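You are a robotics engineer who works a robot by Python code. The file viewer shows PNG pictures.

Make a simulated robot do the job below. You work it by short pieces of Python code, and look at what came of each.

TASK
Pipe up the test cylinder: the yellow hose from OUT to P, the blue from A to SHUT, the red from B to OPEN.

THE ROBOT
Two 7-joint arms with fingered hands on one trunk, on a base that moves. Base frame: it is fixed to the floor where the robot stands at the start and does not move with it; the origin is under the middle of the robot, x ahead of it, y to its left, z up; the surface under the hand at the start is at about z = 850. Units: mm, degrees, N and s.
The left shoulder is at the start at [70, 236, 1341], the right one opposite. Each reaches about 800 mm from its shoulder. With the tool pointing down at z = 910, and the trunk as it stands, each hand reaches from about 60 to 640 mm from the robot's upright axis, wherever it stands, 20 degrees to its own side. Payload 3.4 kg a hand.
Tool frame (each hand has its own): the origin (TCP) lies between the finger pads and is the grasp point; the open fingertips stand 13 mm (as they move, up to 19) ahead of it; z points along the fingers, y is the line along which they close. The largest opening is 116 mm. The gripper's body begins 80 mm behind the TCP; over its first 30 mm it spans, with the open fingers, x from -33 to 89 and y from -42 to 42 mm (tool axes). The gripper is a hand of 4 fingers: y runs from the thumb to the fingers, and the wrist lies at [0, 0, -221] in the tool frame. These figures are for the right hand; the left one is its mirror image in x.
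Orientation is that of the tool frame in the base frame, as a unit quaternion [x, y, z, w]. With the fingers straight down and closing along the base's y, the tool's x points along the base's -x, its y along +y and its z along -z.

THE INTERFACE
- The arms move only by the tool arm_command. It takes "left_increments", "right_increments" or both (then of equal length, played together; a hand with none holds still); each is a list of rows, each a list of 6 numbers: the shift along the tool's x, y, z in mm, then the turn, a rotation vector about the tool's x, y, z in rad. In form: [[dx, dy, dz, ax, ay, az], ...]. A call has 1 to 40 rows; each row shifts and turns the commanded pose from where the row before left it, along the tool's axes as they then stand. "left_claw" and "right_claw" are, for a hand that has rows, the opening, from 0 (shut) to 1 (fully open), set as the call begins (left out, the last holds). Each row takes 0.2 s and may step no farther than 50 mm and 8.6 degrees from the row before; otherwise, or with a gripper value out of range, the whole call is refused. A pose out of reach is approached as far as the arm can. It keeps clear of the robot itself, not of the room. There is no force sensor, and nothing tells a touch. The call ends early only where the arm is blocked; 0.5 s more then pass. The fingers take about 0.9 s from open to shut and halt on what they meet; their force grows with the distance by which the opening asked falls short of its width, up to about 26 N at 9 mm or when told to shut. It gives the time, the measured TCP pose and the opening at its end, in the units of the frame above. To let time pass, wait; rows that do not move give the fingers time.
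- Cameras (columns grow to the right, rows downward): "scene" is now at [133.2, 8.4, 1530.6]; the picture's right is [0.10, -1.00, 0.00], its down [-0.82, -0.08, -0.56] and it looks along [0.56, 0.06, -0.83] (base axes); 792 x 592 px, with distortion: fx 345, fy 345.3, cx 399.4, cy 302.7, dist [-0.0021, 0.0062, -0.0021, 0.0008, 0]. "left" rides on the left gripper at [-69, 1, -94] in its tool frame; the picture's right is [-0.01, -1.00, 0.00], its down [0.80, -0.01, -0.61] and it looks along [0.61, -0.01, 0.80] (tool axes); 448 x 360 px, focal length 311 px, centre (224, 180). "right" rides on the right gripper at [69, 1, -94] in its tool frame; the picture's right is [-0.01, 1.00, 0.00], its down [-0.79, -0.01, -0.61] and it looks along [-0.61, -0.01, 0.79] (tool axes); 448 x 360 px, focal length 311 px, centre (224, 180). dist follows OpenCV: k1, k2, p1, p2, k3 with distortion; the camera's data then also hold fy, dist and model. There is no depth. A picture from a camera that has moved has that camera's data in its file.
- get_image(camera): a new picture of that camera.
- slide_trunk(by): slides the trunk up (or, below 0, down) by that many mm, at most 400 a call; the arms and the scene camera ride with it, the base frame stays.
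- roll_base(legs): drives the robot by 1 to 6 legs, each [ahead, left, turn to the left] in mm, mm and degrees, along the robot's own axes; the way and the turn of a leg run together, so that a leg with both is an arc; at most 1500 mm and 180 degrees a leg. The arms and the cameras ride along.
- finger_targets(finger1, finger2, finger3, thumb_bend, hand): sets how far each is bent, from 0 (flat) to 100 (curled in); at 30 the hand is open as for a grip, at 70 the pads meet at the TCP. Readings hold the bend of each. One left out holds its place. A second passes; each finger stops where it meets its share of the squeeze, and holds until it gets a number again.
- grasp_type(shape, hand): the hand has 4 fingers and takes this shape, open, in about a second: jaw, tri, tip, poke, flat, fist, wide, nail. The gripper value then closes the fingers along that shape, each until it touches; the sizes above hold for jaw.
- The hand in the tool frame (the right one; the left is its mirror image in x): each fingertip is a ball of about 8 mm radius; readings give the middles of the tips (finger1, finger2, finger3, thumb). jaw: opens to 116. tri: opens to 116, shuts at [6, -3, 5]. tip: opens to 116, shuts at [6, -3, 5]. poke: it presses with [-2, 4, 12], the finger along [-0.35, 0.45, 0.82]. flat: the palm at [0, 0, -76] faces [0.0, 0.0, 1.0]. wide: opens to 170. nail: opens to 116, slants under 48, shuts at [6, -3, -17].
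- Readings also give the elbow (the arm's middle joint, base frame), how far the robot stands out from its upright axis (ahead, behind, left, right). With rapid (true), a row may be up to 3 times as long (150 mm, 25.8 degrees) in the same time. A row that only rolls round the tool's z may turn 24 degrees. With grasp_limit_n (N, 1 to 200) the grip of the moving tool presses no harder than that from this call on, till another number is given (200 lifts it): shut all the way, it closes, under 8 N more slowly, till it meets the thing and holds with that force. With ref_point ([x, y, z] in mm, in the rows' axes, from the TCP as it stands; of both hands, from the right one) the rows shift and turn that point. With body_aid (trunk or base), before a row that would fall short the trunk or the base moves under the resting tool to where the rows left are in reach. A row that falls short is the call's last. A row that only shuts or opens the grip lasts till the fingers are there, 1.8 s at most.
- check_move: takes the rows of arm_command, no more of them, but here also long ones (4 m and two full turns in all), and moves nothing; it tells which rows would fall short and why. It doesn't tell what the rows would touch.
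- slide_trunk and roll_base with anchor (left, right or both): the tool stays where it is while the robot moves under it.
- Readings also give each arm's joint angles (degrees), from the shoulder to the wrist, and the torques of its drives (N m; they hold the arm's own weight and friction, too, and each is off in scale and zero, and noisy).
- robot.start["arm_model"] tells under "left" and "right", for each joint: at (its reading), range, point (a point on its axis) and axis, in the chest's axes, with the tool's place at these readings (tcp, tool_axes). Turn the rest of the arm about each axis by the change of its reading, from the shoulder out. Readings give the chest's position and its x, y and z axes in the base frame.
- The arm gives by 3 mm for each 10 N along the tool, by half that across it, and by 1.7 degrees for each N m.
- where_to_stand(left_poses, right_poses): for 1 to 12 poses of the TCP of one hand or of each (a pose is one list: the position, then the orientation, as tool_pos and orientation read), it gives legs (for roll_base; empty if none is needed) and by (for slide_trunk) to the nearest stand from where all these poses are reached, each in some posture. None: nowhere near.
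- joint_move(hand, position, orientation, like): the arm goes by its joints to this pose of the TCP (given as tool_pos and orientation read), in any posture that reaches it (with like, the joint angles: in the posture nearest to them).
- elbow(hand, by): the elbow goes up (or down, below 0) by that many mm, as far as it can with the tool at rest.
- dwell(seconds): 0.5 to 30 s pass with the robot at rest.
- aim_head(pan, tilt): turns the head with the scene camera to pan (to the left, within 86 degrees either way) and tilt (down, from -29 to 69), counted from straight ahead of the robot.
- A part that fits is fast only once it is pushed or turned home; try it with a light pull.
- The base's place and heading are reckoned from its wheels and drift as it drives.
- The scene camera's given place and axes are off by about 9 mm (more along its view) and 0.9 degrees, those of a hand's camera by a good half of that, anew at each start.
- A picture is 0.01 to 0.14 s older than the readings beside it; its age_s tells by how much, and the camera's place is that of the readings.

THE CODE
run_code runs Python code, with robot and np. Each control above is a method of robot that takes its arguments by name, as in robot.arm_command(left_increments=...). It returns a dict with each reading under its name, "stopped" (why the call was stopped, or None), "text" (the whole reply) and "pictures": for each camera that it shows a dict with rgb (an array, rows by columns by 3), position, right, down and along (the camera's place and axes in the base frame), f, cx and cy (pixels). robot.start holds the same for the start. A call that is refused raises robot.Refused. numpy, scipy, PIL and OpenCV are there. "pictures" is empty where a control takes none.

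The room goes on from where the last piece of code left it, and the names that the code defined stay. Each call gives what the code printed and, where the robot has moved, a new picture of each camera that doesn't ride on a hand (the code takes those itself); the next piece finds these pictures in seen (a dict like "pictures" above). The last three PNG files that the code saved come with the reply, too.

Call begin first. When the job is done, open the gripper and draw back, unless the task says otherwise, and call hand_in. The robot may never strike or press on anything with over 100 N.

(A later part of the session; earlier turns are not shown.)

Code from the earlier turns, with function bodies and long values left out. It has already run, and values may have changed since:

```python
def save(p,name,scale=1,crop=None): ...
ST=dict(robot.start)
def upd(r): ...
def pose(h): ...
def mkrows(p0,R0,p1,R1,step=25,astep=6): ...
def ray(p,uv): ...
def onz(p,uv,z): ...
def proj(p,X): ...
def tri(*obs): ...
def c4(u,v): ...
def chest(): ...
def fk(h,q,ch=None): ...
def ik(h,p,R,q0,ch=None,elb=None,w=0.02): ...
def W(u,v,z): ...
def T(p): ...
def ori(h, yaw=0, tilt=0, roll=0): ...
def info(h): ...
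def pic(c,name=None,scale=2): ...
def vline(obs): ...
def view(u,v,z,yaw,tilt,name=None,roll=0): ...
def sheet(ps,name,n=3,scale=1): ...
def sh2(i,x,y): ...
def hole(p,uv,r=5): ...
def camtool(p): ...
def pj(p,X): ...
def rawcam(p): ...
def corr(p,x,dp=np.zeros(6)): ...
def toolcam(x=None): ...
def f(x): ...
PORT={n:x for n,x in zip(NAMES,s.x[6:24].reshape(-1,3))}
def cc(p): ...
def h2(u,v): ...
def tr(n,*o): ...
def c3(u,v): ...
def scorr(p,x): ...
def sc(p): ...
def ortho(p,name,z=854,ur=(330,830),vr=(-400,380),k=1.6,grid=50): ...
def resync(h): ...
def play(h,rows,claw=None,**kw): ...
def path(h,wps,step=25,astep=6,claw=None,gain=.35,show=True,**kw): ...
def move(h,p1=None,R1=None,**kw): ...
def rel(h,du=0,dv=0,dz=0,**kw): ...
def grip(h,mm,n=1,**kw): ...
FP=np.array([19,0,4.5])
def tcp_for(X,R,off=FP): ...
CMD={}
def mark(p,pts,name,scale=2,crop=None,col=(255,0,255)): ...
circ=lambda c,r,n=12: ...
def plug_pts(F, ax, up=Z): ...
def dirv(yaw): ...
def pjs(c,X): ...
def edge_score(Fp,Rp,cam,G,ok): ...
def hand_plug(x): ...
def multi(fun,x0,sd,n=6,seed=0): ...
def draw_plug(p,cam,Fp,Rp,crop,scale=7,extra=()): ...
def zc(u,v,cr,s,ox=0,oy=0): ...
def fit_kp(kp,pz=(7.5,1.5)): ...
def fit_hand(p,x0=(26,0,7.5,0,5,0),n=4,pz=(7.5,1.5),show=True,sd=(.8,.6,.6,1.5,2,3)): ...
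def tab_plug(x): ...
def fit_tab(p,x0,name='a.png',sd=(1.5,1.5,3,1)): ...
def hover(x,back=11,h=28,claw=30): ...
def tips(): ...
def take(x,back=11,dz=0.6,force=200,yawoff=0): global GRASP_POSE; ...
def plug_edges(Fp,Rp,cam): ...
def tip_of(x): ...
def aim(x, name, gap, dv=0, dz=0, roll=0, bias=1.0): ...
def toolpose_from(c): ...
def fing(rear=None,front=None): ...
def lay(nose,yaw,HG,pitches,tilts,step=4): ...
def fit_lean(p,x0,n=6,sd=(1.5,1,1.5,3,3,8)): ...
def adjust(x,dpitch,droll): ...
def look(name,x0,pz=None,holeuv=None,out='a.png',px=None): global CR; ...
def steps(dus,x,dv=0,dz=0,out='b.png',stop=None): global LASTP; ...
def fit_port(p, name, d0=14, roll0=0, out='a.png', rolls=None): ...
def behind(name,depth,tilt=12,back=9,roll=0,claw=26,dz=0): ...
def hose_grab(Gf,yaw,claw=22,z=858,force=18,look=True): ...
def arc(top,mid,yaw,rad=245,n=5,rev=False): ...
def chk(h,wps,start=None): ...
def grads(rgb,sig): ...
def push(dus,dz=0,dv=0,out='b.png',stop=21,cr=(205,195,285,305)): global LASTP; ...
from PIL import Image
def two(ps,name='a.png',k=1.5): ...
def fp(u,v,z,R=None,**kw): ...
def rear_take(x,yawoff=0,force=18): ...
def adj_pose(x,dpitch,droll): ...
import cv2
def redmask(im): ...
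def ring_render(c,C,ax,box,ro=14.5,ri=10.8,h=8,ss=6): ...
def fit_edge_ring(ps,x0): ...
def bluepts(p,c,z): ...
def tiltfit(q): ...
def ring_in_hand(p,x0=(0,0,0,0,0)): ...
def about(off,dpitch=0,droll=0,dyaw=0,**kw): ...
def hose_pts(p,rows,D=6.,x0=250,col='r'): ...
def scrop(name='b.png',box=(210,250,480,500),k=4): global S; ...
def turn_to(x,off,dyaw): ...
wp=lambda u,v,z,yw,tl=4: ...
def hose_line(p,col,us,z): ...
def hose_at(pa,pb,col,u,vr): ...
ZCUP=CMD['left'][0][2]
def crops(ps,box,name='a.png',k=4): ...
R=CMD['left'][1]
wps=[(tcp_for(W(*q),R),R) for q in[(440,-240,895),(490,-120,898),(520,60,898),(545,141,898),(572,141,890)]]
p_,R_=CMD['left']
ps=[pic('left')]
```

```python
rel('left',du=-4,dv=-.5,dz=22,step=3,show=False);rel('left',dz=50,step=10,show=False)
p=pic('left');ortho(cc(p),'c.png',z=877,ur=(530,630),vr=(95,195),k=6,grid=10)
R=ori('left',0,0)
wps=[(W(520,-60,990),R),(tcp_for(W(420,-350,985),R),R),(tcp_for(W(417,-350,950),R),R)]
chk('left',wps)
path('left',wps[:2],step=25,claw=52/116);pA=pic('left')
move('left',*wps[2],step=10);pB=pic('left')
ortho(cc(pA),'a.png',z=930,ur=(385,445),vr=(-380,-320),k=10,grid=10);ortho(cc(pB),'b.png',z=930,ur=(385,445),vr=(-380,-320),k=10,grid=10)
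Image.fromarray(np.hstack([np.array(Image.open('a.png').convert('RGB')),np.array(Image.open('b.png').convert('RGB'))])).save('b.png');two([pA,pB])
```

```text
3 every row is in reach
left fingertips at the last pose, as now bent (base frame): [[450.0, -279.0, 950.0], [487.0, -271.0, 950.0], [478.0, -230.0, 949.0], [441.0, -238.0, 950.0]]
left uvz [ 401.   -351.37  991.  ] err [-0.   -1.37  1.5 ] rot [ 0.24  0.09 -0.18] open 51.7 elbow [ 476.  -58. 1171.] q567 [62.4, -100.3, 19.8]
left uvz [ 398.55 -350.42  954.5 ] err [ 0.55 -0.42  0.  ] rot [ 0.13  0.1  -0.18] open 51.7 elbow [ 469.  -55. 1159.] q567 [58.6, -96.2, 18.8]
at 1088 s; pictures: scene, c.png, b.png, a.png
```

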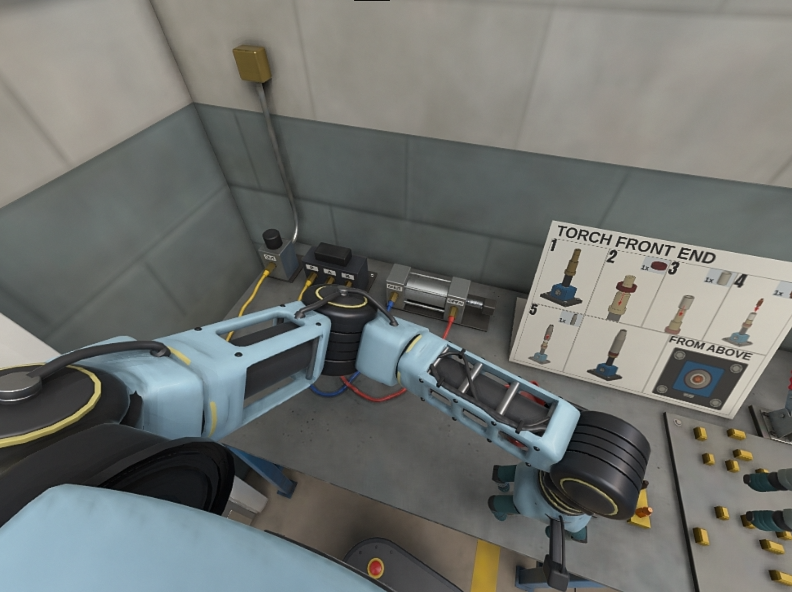

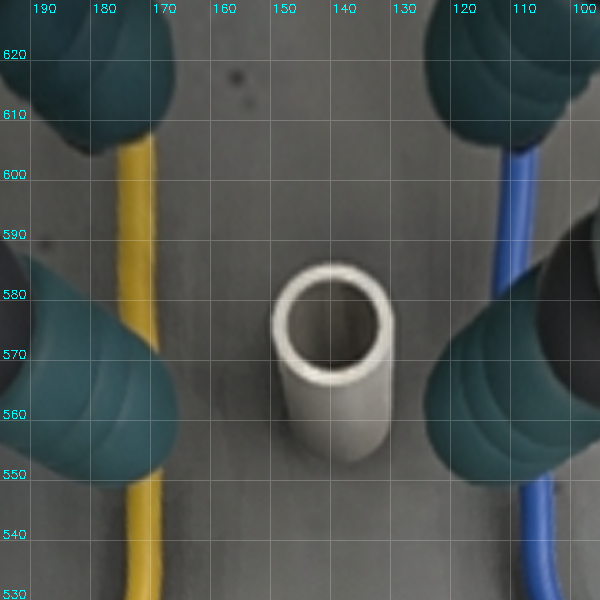

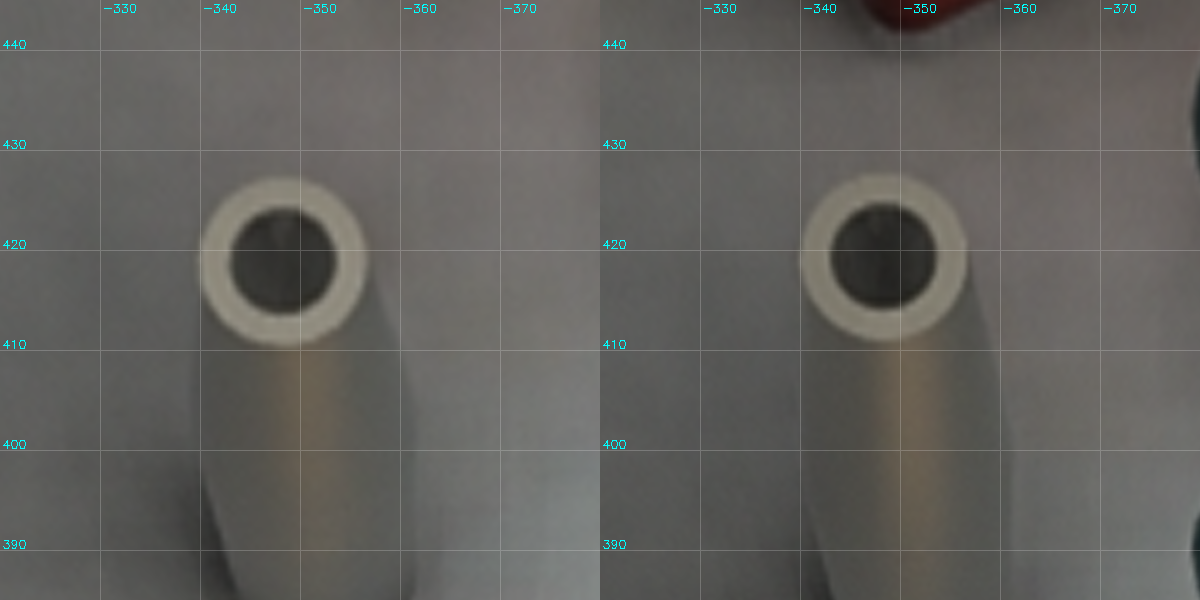

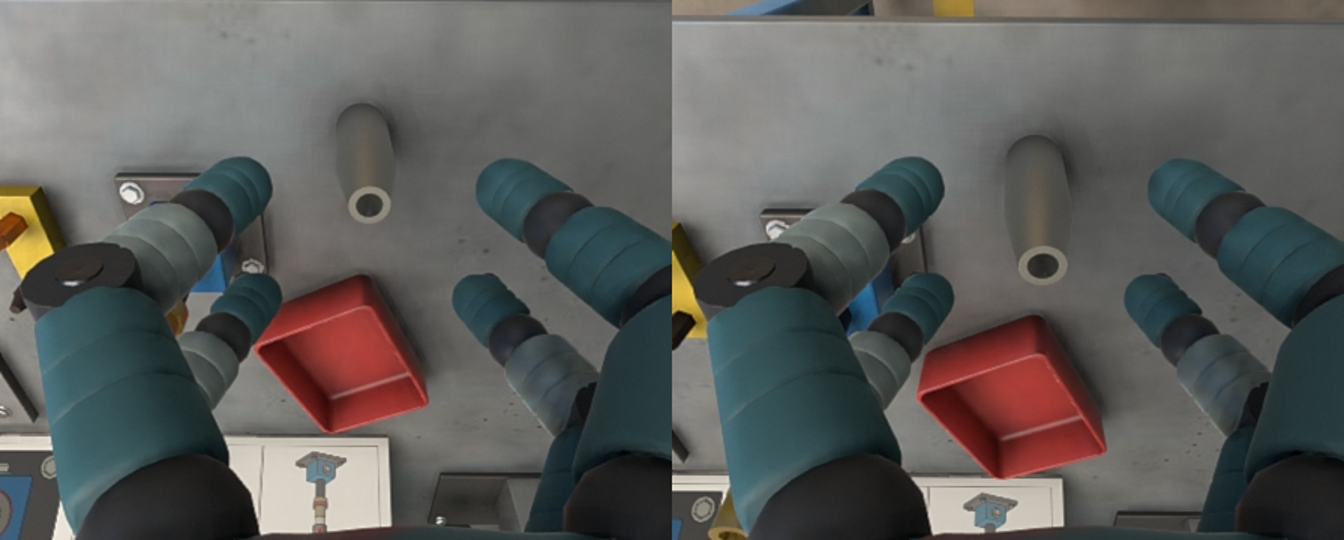

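```python
G=W(419.8,-348.4,896.3)
move('left',tcp_for(G+[0,0,20],R),R,step=8,claw=46/116)
move('left',tcp_for(G,R),R,step=5,gain=0);p0=pic('left')
tp,tR=toolpose_from(cc(p0));print('front pair',T(tp+tR@FP))
ortho(cc(p0),'b.png',z=930,ur=(389,449),vr=(-380,-320),k=10,grid=10);two([p0],k=2)
```

```text
left uvz [ 400.35 -347.85  920.6 ] err [-0.45  0.55 -0.2 ] rot [-0.23  0.03  0.16] open 46.5 elbow [ 465.  -47. 1150.] q567 [55.3, -91.9, 17.0]
left uvz [ 400.86 -346.94  900.2 ] err [ 0.06  1.46 -0.6 ] rot [-0.23  0.03  0.05] open 46.5 elbow [ 463.  -45. 1142.] q567 [53.5, -89.4, 16.1]
front pair [ 419.52 -347.51  895.63]
at 1091 s; pictures: scene, b.png, a.png
```

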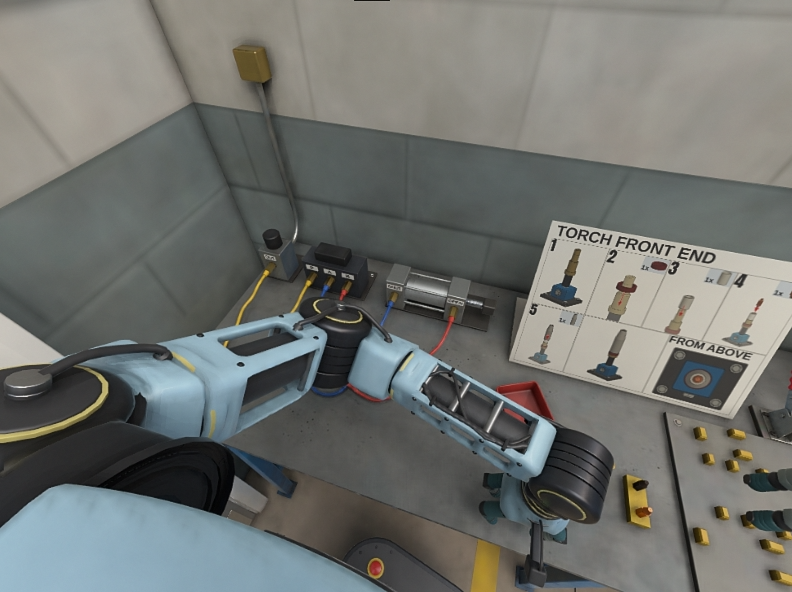

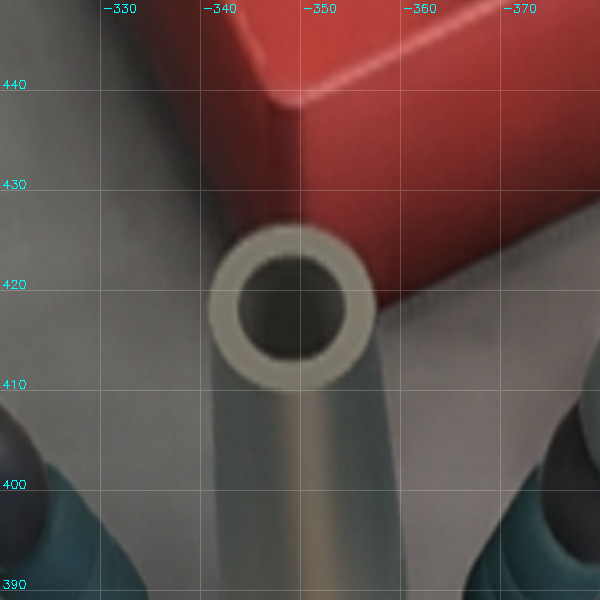

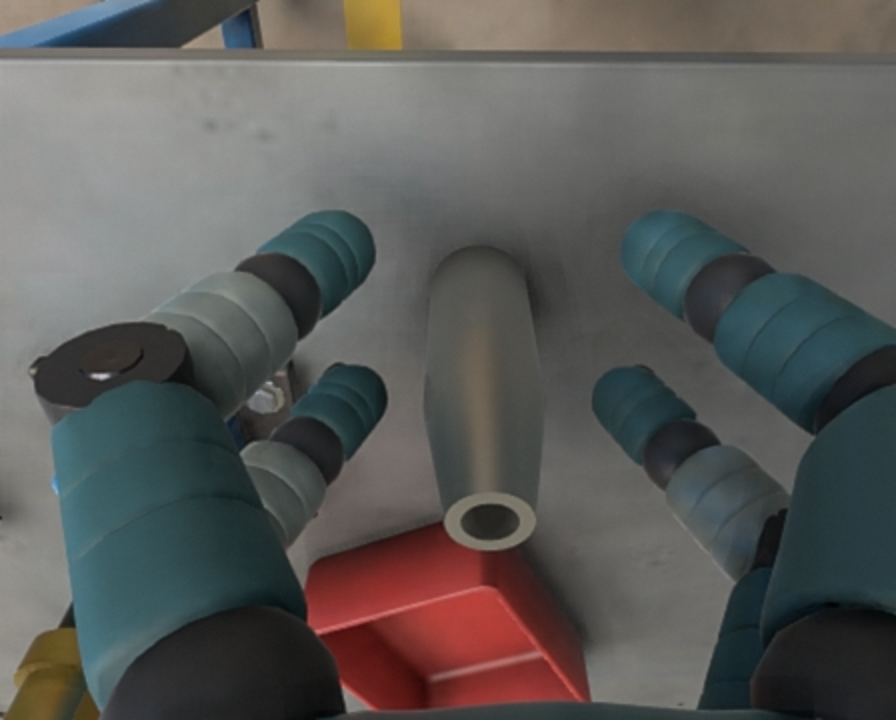

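```python
rel('left',du=-.4,dv=-1.4,dz=-3,step=1.5)
grip('left',0,n=1,grasp_limit_n=6);grip('left',0,n=3,grasp_limit_n=10);ps=[pic('left')];ZCONE=CMD['left'][0][2]
rel('left',dz=5,step=2);ps.append(pic('left'))
rel('left',du=3,dv=12,step=1.2);ps.append(pic('left'));print(tips())
crops(ps,(185,110,305,290),k=4)
```

```text
left uvz [ 400.   -350.33  897.4 ] err [-0.4  -0.53 -0.4 ] rot [-0.23  0.03  0.05] open 46.5 elbow [ 459.  -51. 1140.] q567 [53.2, -89.1, 16.1]
open 4.6 [[-19.3, 7.6, 4.7], [19.4, 18.4, 4.7], [19.3, -20.5, 5.3], [-19.6, -3.8, 4.1]]
open 4.2 [[-18.9, 8.4, 3.8], [18.7, 19.2, 3.3], [19.2, -18.6, 4.3], [-18.4, -2.6, 4.0]]
left uvz [ 399.84 -349.68  902.1 ] err [-0.56  0.12 -0.7 ] rot [-0.34  0.04  0.16] open 4.2 elbow [ 461.  -48. 1142.] q567 [53.6, -89.7, 16.3]
left uvz [ 403.45 -338.09  902.  ] err [ 0.05 -0.29 -0.8 ] rot [-0.34  0.04  0.16] open 4.2 elbow [ 469.  -39. 1144.] q567 [54.5, -89.1, 16.6]
[[-18.9, 8.4, 3.8], [18.7, 19.2, 3.3], [19.2, -18.6, 4.3], [-18.4, -2.6, 4.0]]
at 1101 s; pictures: scene, a.png
```

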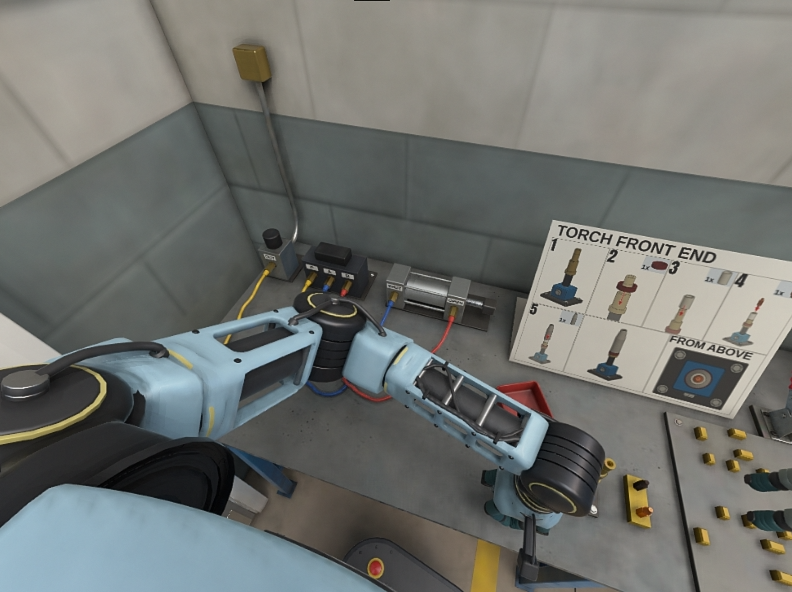

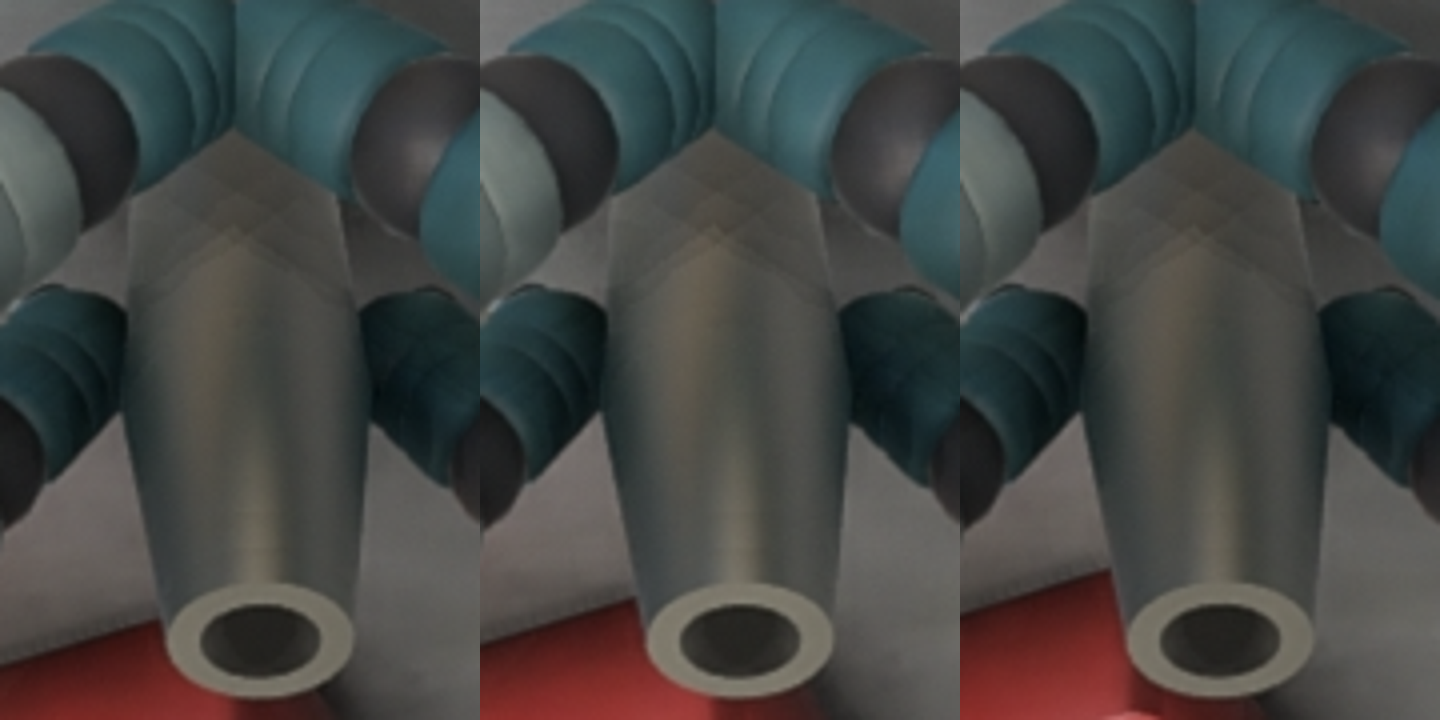

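```python
R=CMD['left'][1];z0=ZCONE-4.5
wps=[(tcp_for(W(*q),R),R) for q in[(440,-280,z0+10),(470,-130,z0+12),(478,-20,z0+30),(560,-2,z0+32),(620,8,z0+30),(671,19,z0+12)]]
chk('left',wps)
path('left',wps[:3],step=12,gain=0);ps=[ps[-1],pic('left')];print(tips())
crops(ps,(185,110,305,290),k=4)
```

```text
6 every row is in reach
left fingertips at the last pose, as now bent (base frame): [[615.0, 149.0, 905.0], [654.0, 147.0, 905.0], [646.0, 184.0, 905.0], [612.0, 160.0, 905.0]]
left uvz [458.89 -19.41 924.3 ] err [-0.11  0.59 -3.5 ] rot [-0.34  0.04  0.16] open 4.2 elbow [ 355.  243. 1262.] q567 [58.8, -70.5, -15.8]
[[-18.9, 8.4, 3.8], [18.7, 19.2, 3.3], [19.2, -18.6, 4.3], [-18.4, -2.6, 4.0]]
at 1108 s; pictures: scene, a.png
```

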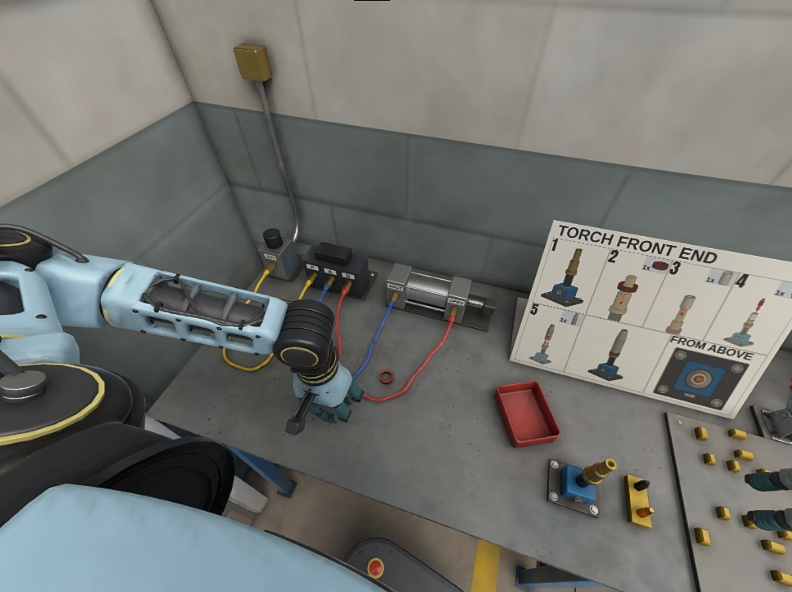

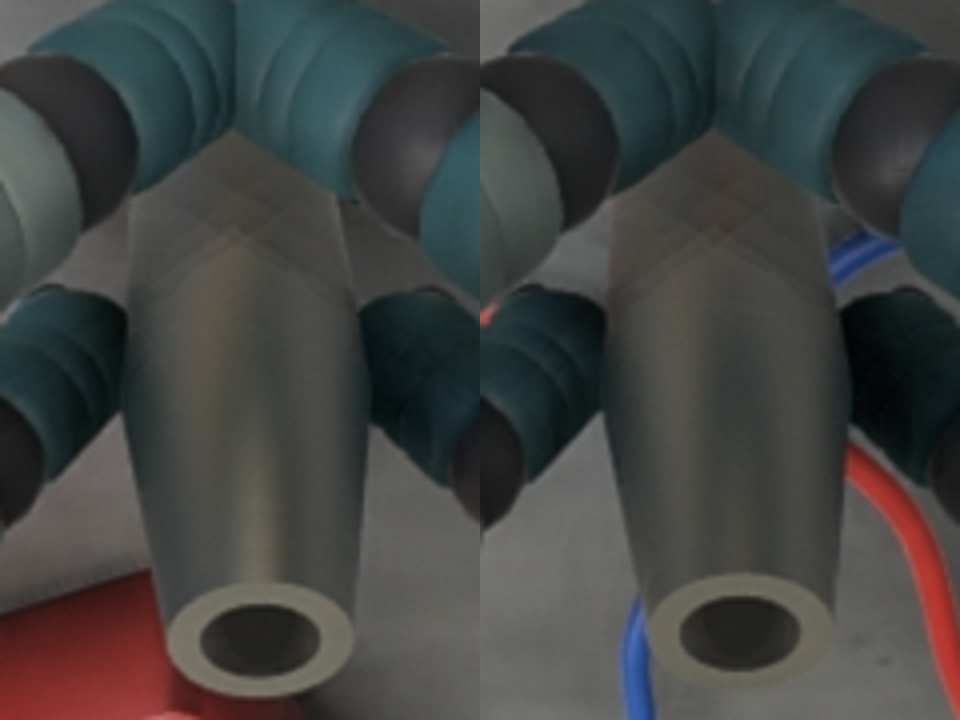

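```python
path('left',wps[3:],step=12,gain=.35);p=pic('left');ps.append(p);print(tips())
tp,tR=toolpose_from(cc(p));print('tcp',T(tp),'pick z',ZCONE)
crops(ps,(185,110,305,290),'b.png',k=3);two([p],k=2)
```

```text
left uvz [652.58  18.41 910.6 ] err [ 0.58 -0.59  0.8 ] rot [-0.46  0.05 -0.06] open 4.2 elbow [ 425.  195. 1237.] q567 [76.6, -70.6, -46.8]
[[-18.9, 8.4, 3.8], [18.7, 19.2, 3.3], [19.2, -18.6, 4.3], [-18.4, -2.6, 4.0]]
tcp [652.19  18.55 909.99] pick z 897.8
at 1112 s; pictures: scene, b.png, a.png
```

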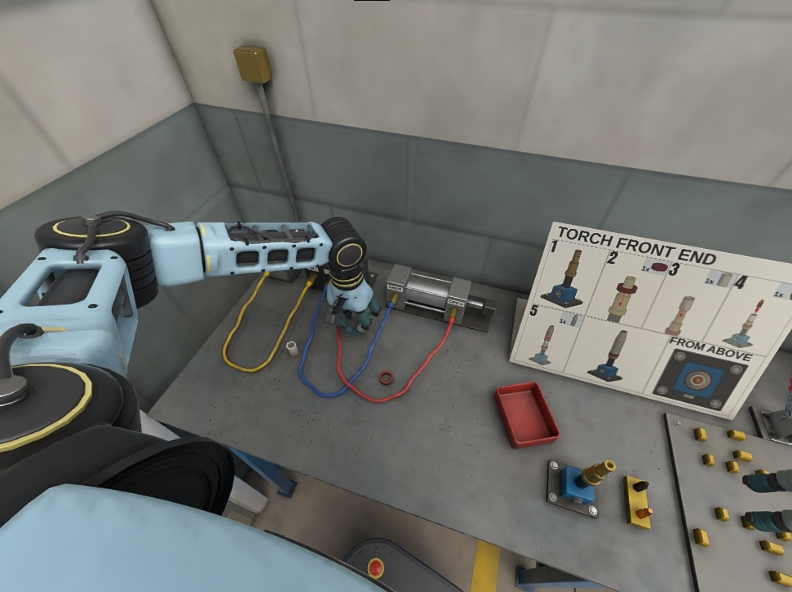

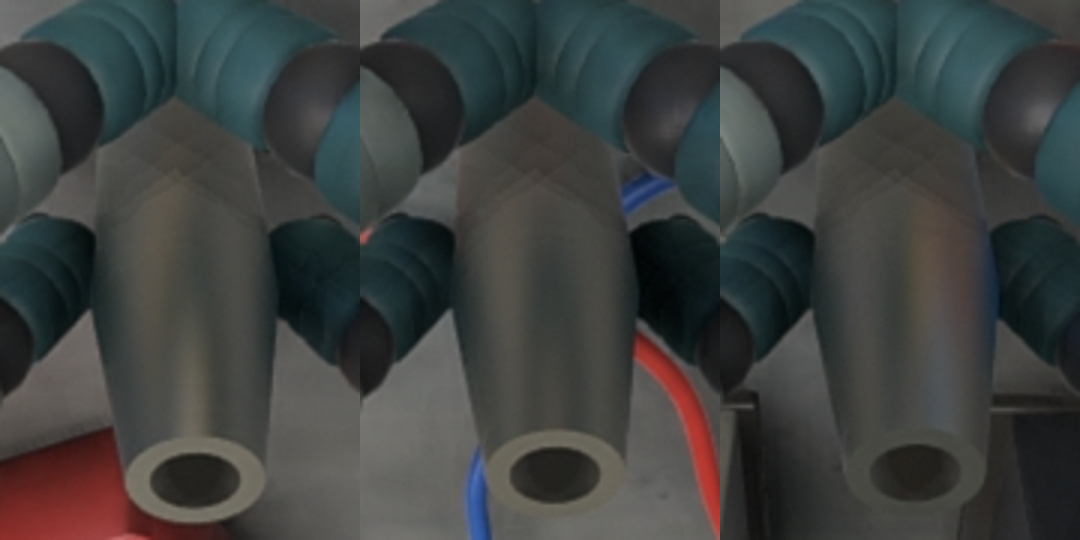

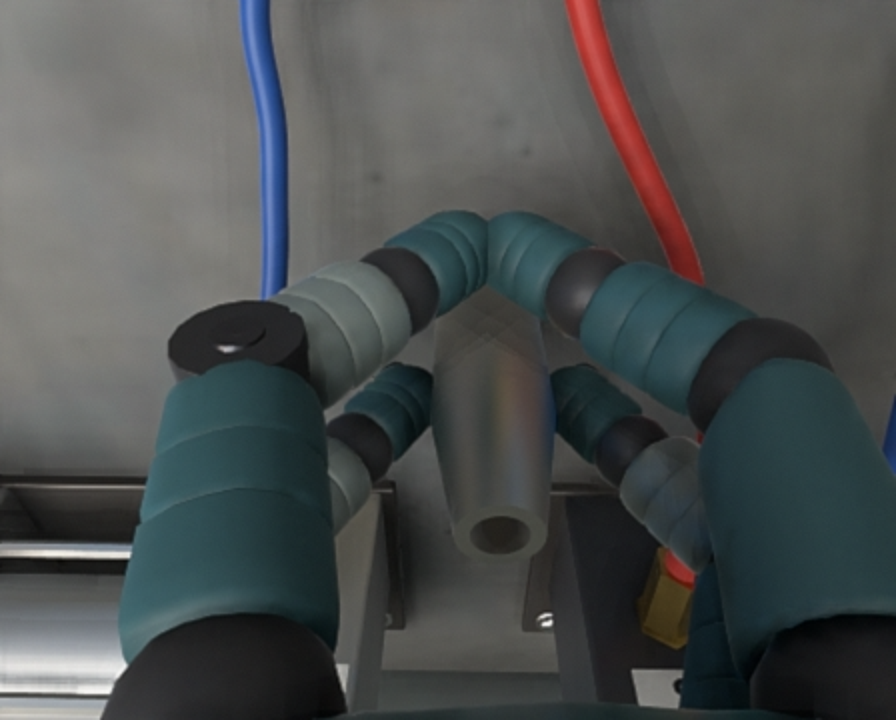

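```python
rel('left',dz=ZCONE+3-CMD['left'][0][2],step=3,show=False)
rel('left',dz=-3.2,step=1.1);ps=[pic('left')]
grip('left',25,n=1,grasp_limit_n=3);ps.append(pic('left'))
grip('left',35);ps.append(pic('left'))
crops(ps,(175,110,315,290),'b.png',3);two([ps[-1]],k=2)
```

```text
left uvz [651.13  19.76 897.9 ] err [-1.07  0.96  0.3 ] rot [-0.08 -0.11  0.07] open 4.3 elbow [ 424.  193. 1234.] q567 [75.8, -69.1, -46.8]
open 24.6 [[-18.7, 20.0, 5.8], [19.5, 21.5, 4.9], [19.1, -21.2, 5.0], [-18.3, -20.2, 4.3]]
open 33.8 [[-19.2, 25.1, 5.1], [18.4, 26.4, 4.5], [19.4, -26.2, 5.2], [-19.0, -25.2, 5.3]]
at 1116 s; pictures: scene, b.png, a.png
```

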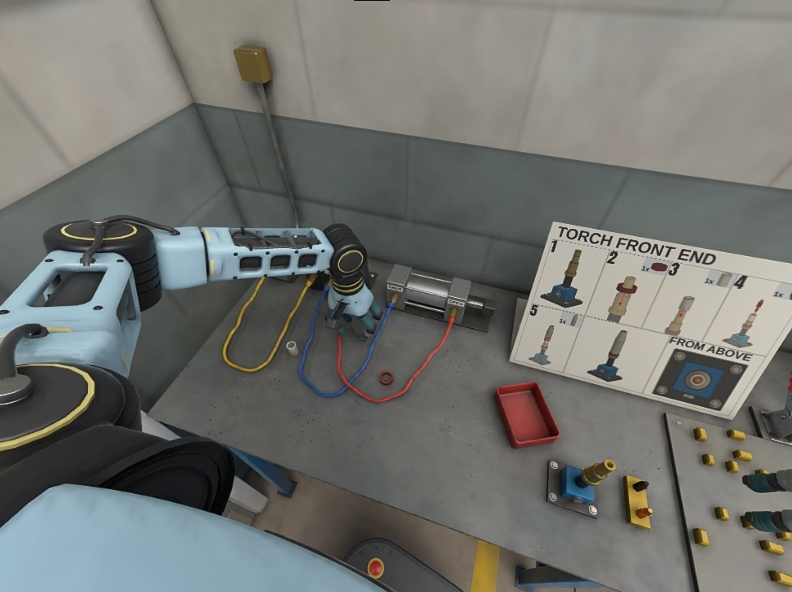

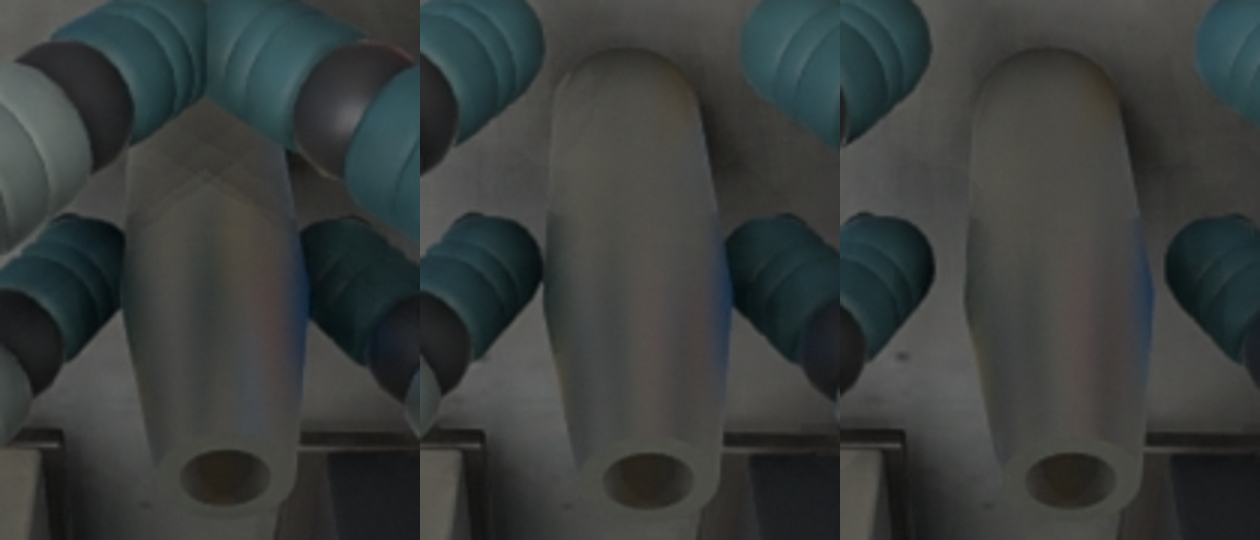

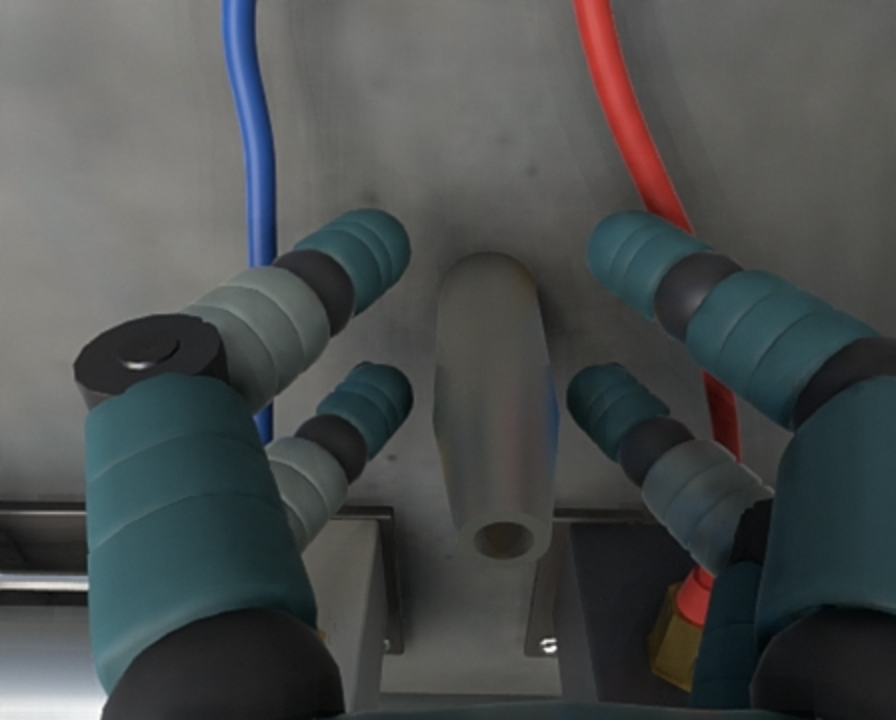

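```python
rel('left',dv=1.2,dz=6,step=1.5,show=False);rel('left',dz=40,step=4,show=False);rel('left',dz=55,step=15,show=False)
p=pic('left');ortho(cc(p),'c.png',z=930,ur=(620,720),vr=(-30,70),k=5,grid=10)
sv=[]
for (uu,vv,zz,yw) in[(715,195,1000,65),(715,60,1000,65),(715,-95,1000,60),(715,-190,1000,20)]:
    R=ori('left',yw,0);move('left',W(uu,vv,zz),R,step=25,astep=7,claw=1.0,show=False);sv.append(pic('left'))
ims=[]
for nm,q in[('OUT',0),('P',1),('A',1),('B',1),('SHUT',2),('OPEN',3)]:
    m=pj(cc(sv[q]),PORT[nm]+W(-10,0,0)).round().astype(int);a_=cv2.copyMakeBorder(sv[q]['rgb'],60,60,60,60,cv2.BORDER_CONSTANT)
    im=cv2.resize(a_[m[1]+15:m[1]+105,m[0]+15:m[0]+105],None,fx=5,fy=5,interpolation=cv2.INTER_CUBIC);im=np.clip(im*1.35,0,255).astype(np.uint8);cv2.putText(im,nm,(8,28),0,.9,(0,255,255),2);ims.append(im)
Image.fromarray(np.vstack([np.hstack(ims[:3]),np.hstack(ims[3:])])).save('b.png');two(sv,k=.85)
```

```text
at 1130 s; pictures: scene, c.png, b.png, a.png
```

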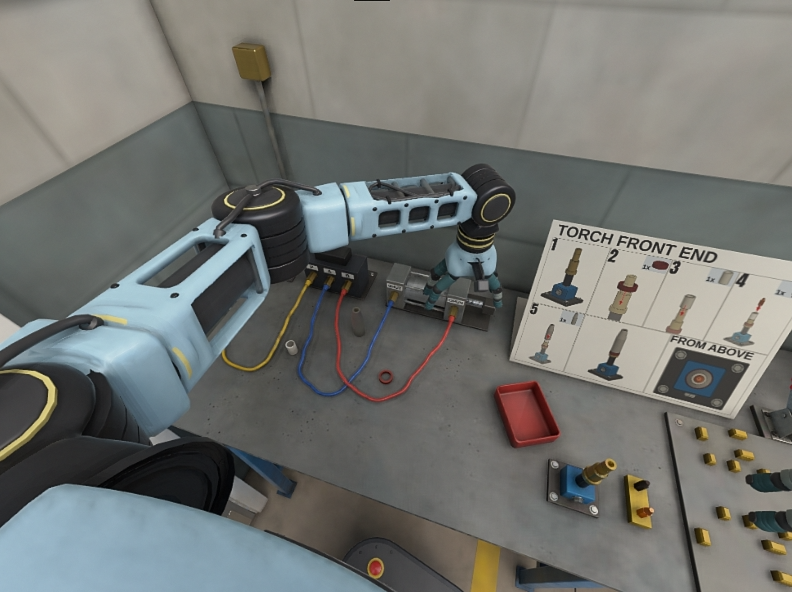

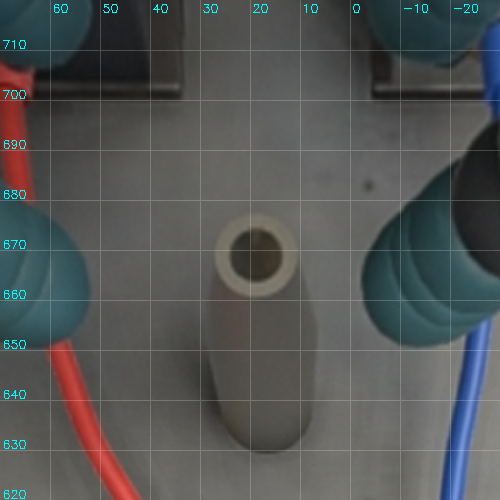

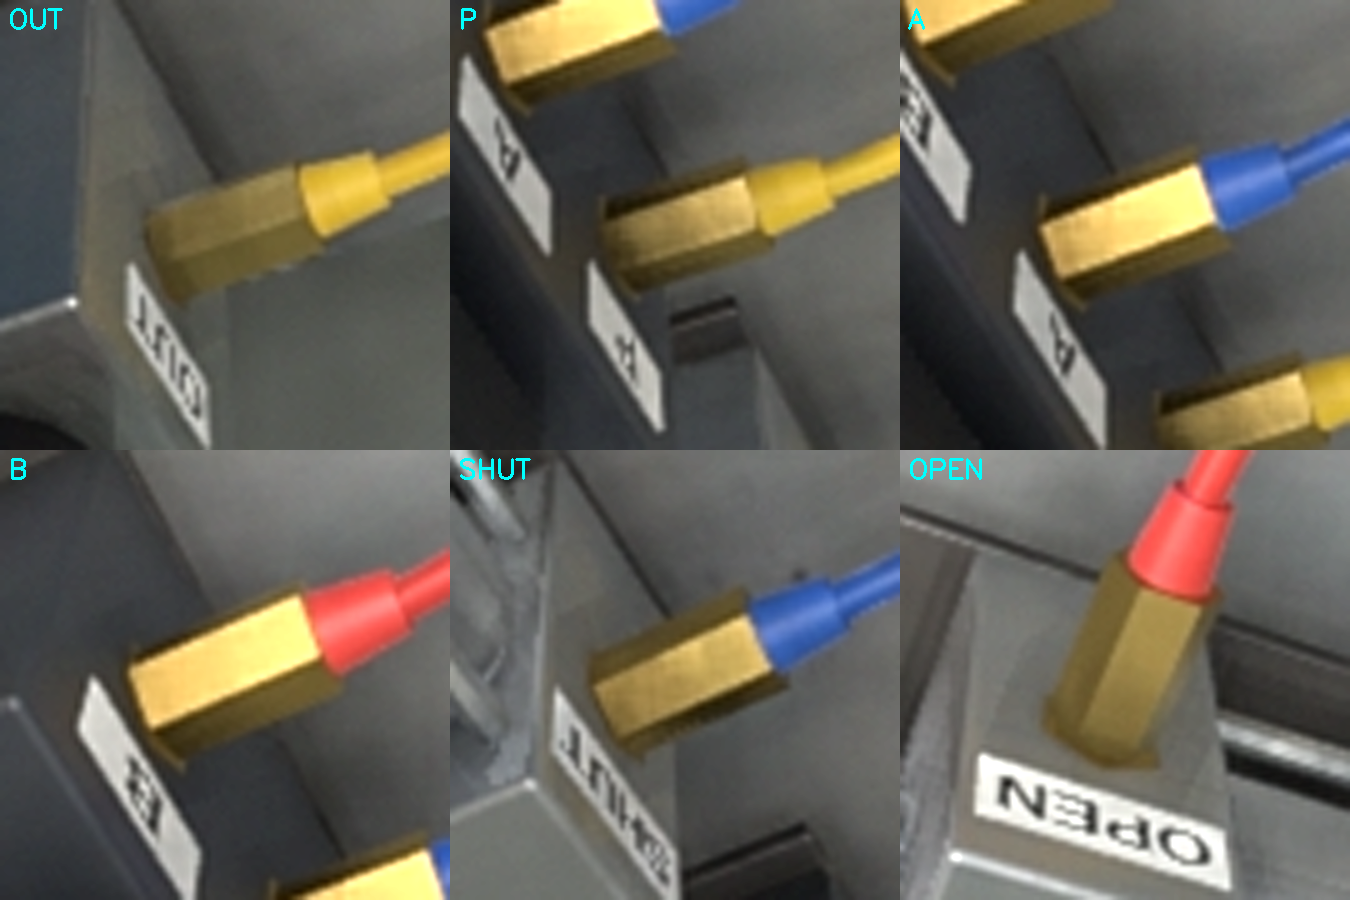

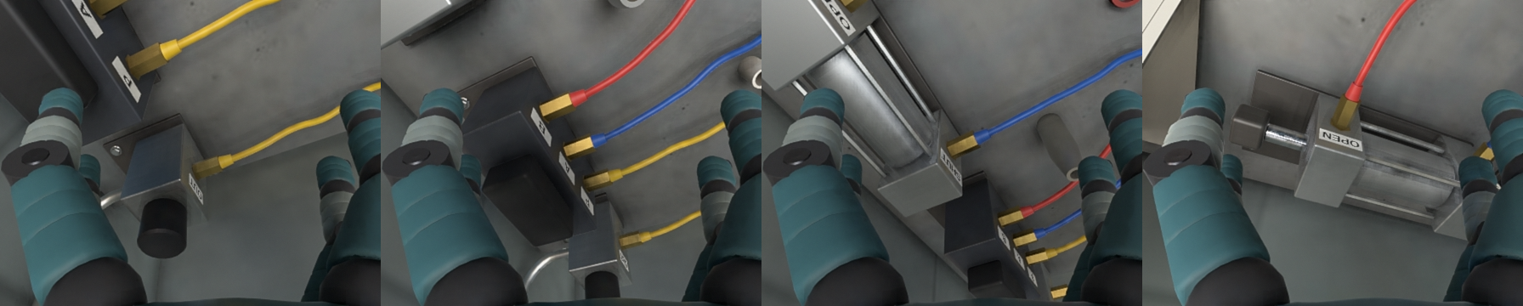

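```python
path('left',[(W(660,-120,1070),ori('left',10,0)),(W(625,255,1090),ori('left',0,8))],step=25,claw=1.0)
robot.dwell(seconds=3)
S=pic('scene'); ortho(sc(S),'a.png')
Image.fromarray(robot.start['pictures']['scene']['rgb']).save('b.png')
print(ST['left_opening'],ST['right_opening'],T(pose('right')[0]))
```

```text
left uvz [ 625.33  254.   1086.8 ] err [ 0.33 -1.   -3.2 ] rot [-0.33 -0.27 -0.05] open 115.9 elbow [ 285.  272. 1312.] q567 [91.4, -80.8, -81.7]
115.9 115.9 [ 416.96 -581.48 1128.3 ]
at 1139 s; pictures: scene, a.png, b.png
```

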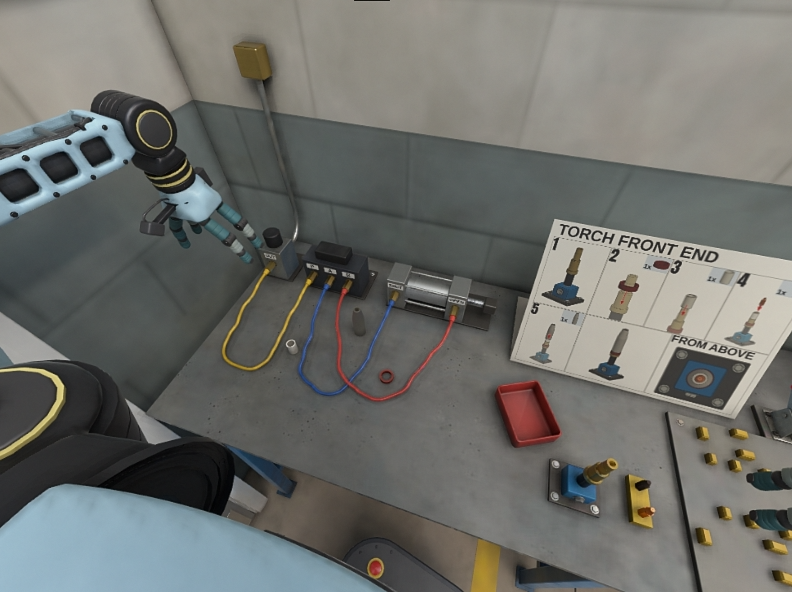

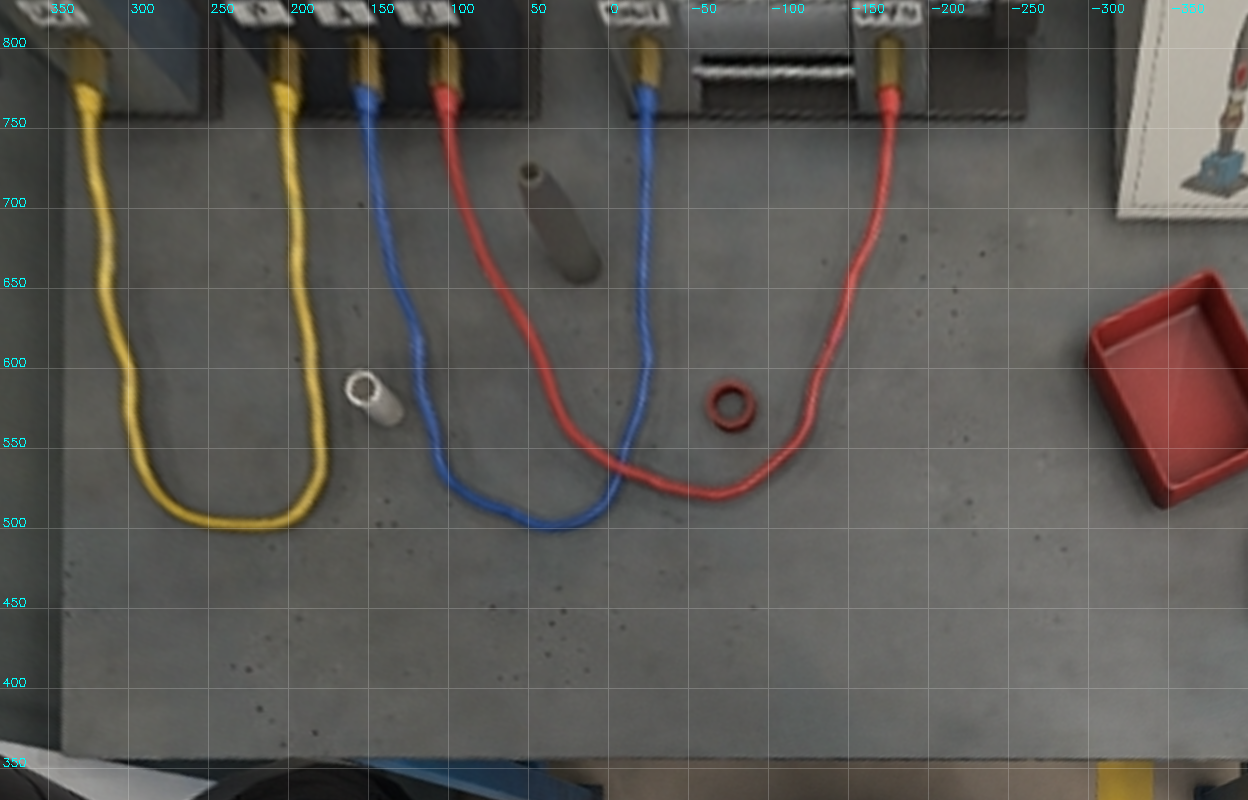

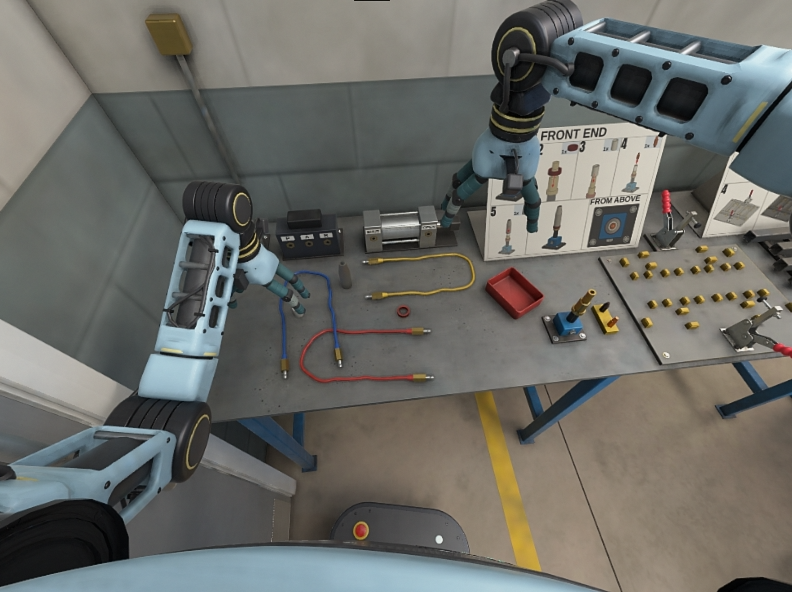

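Request:
hand_in()

```text
Handed in.
```

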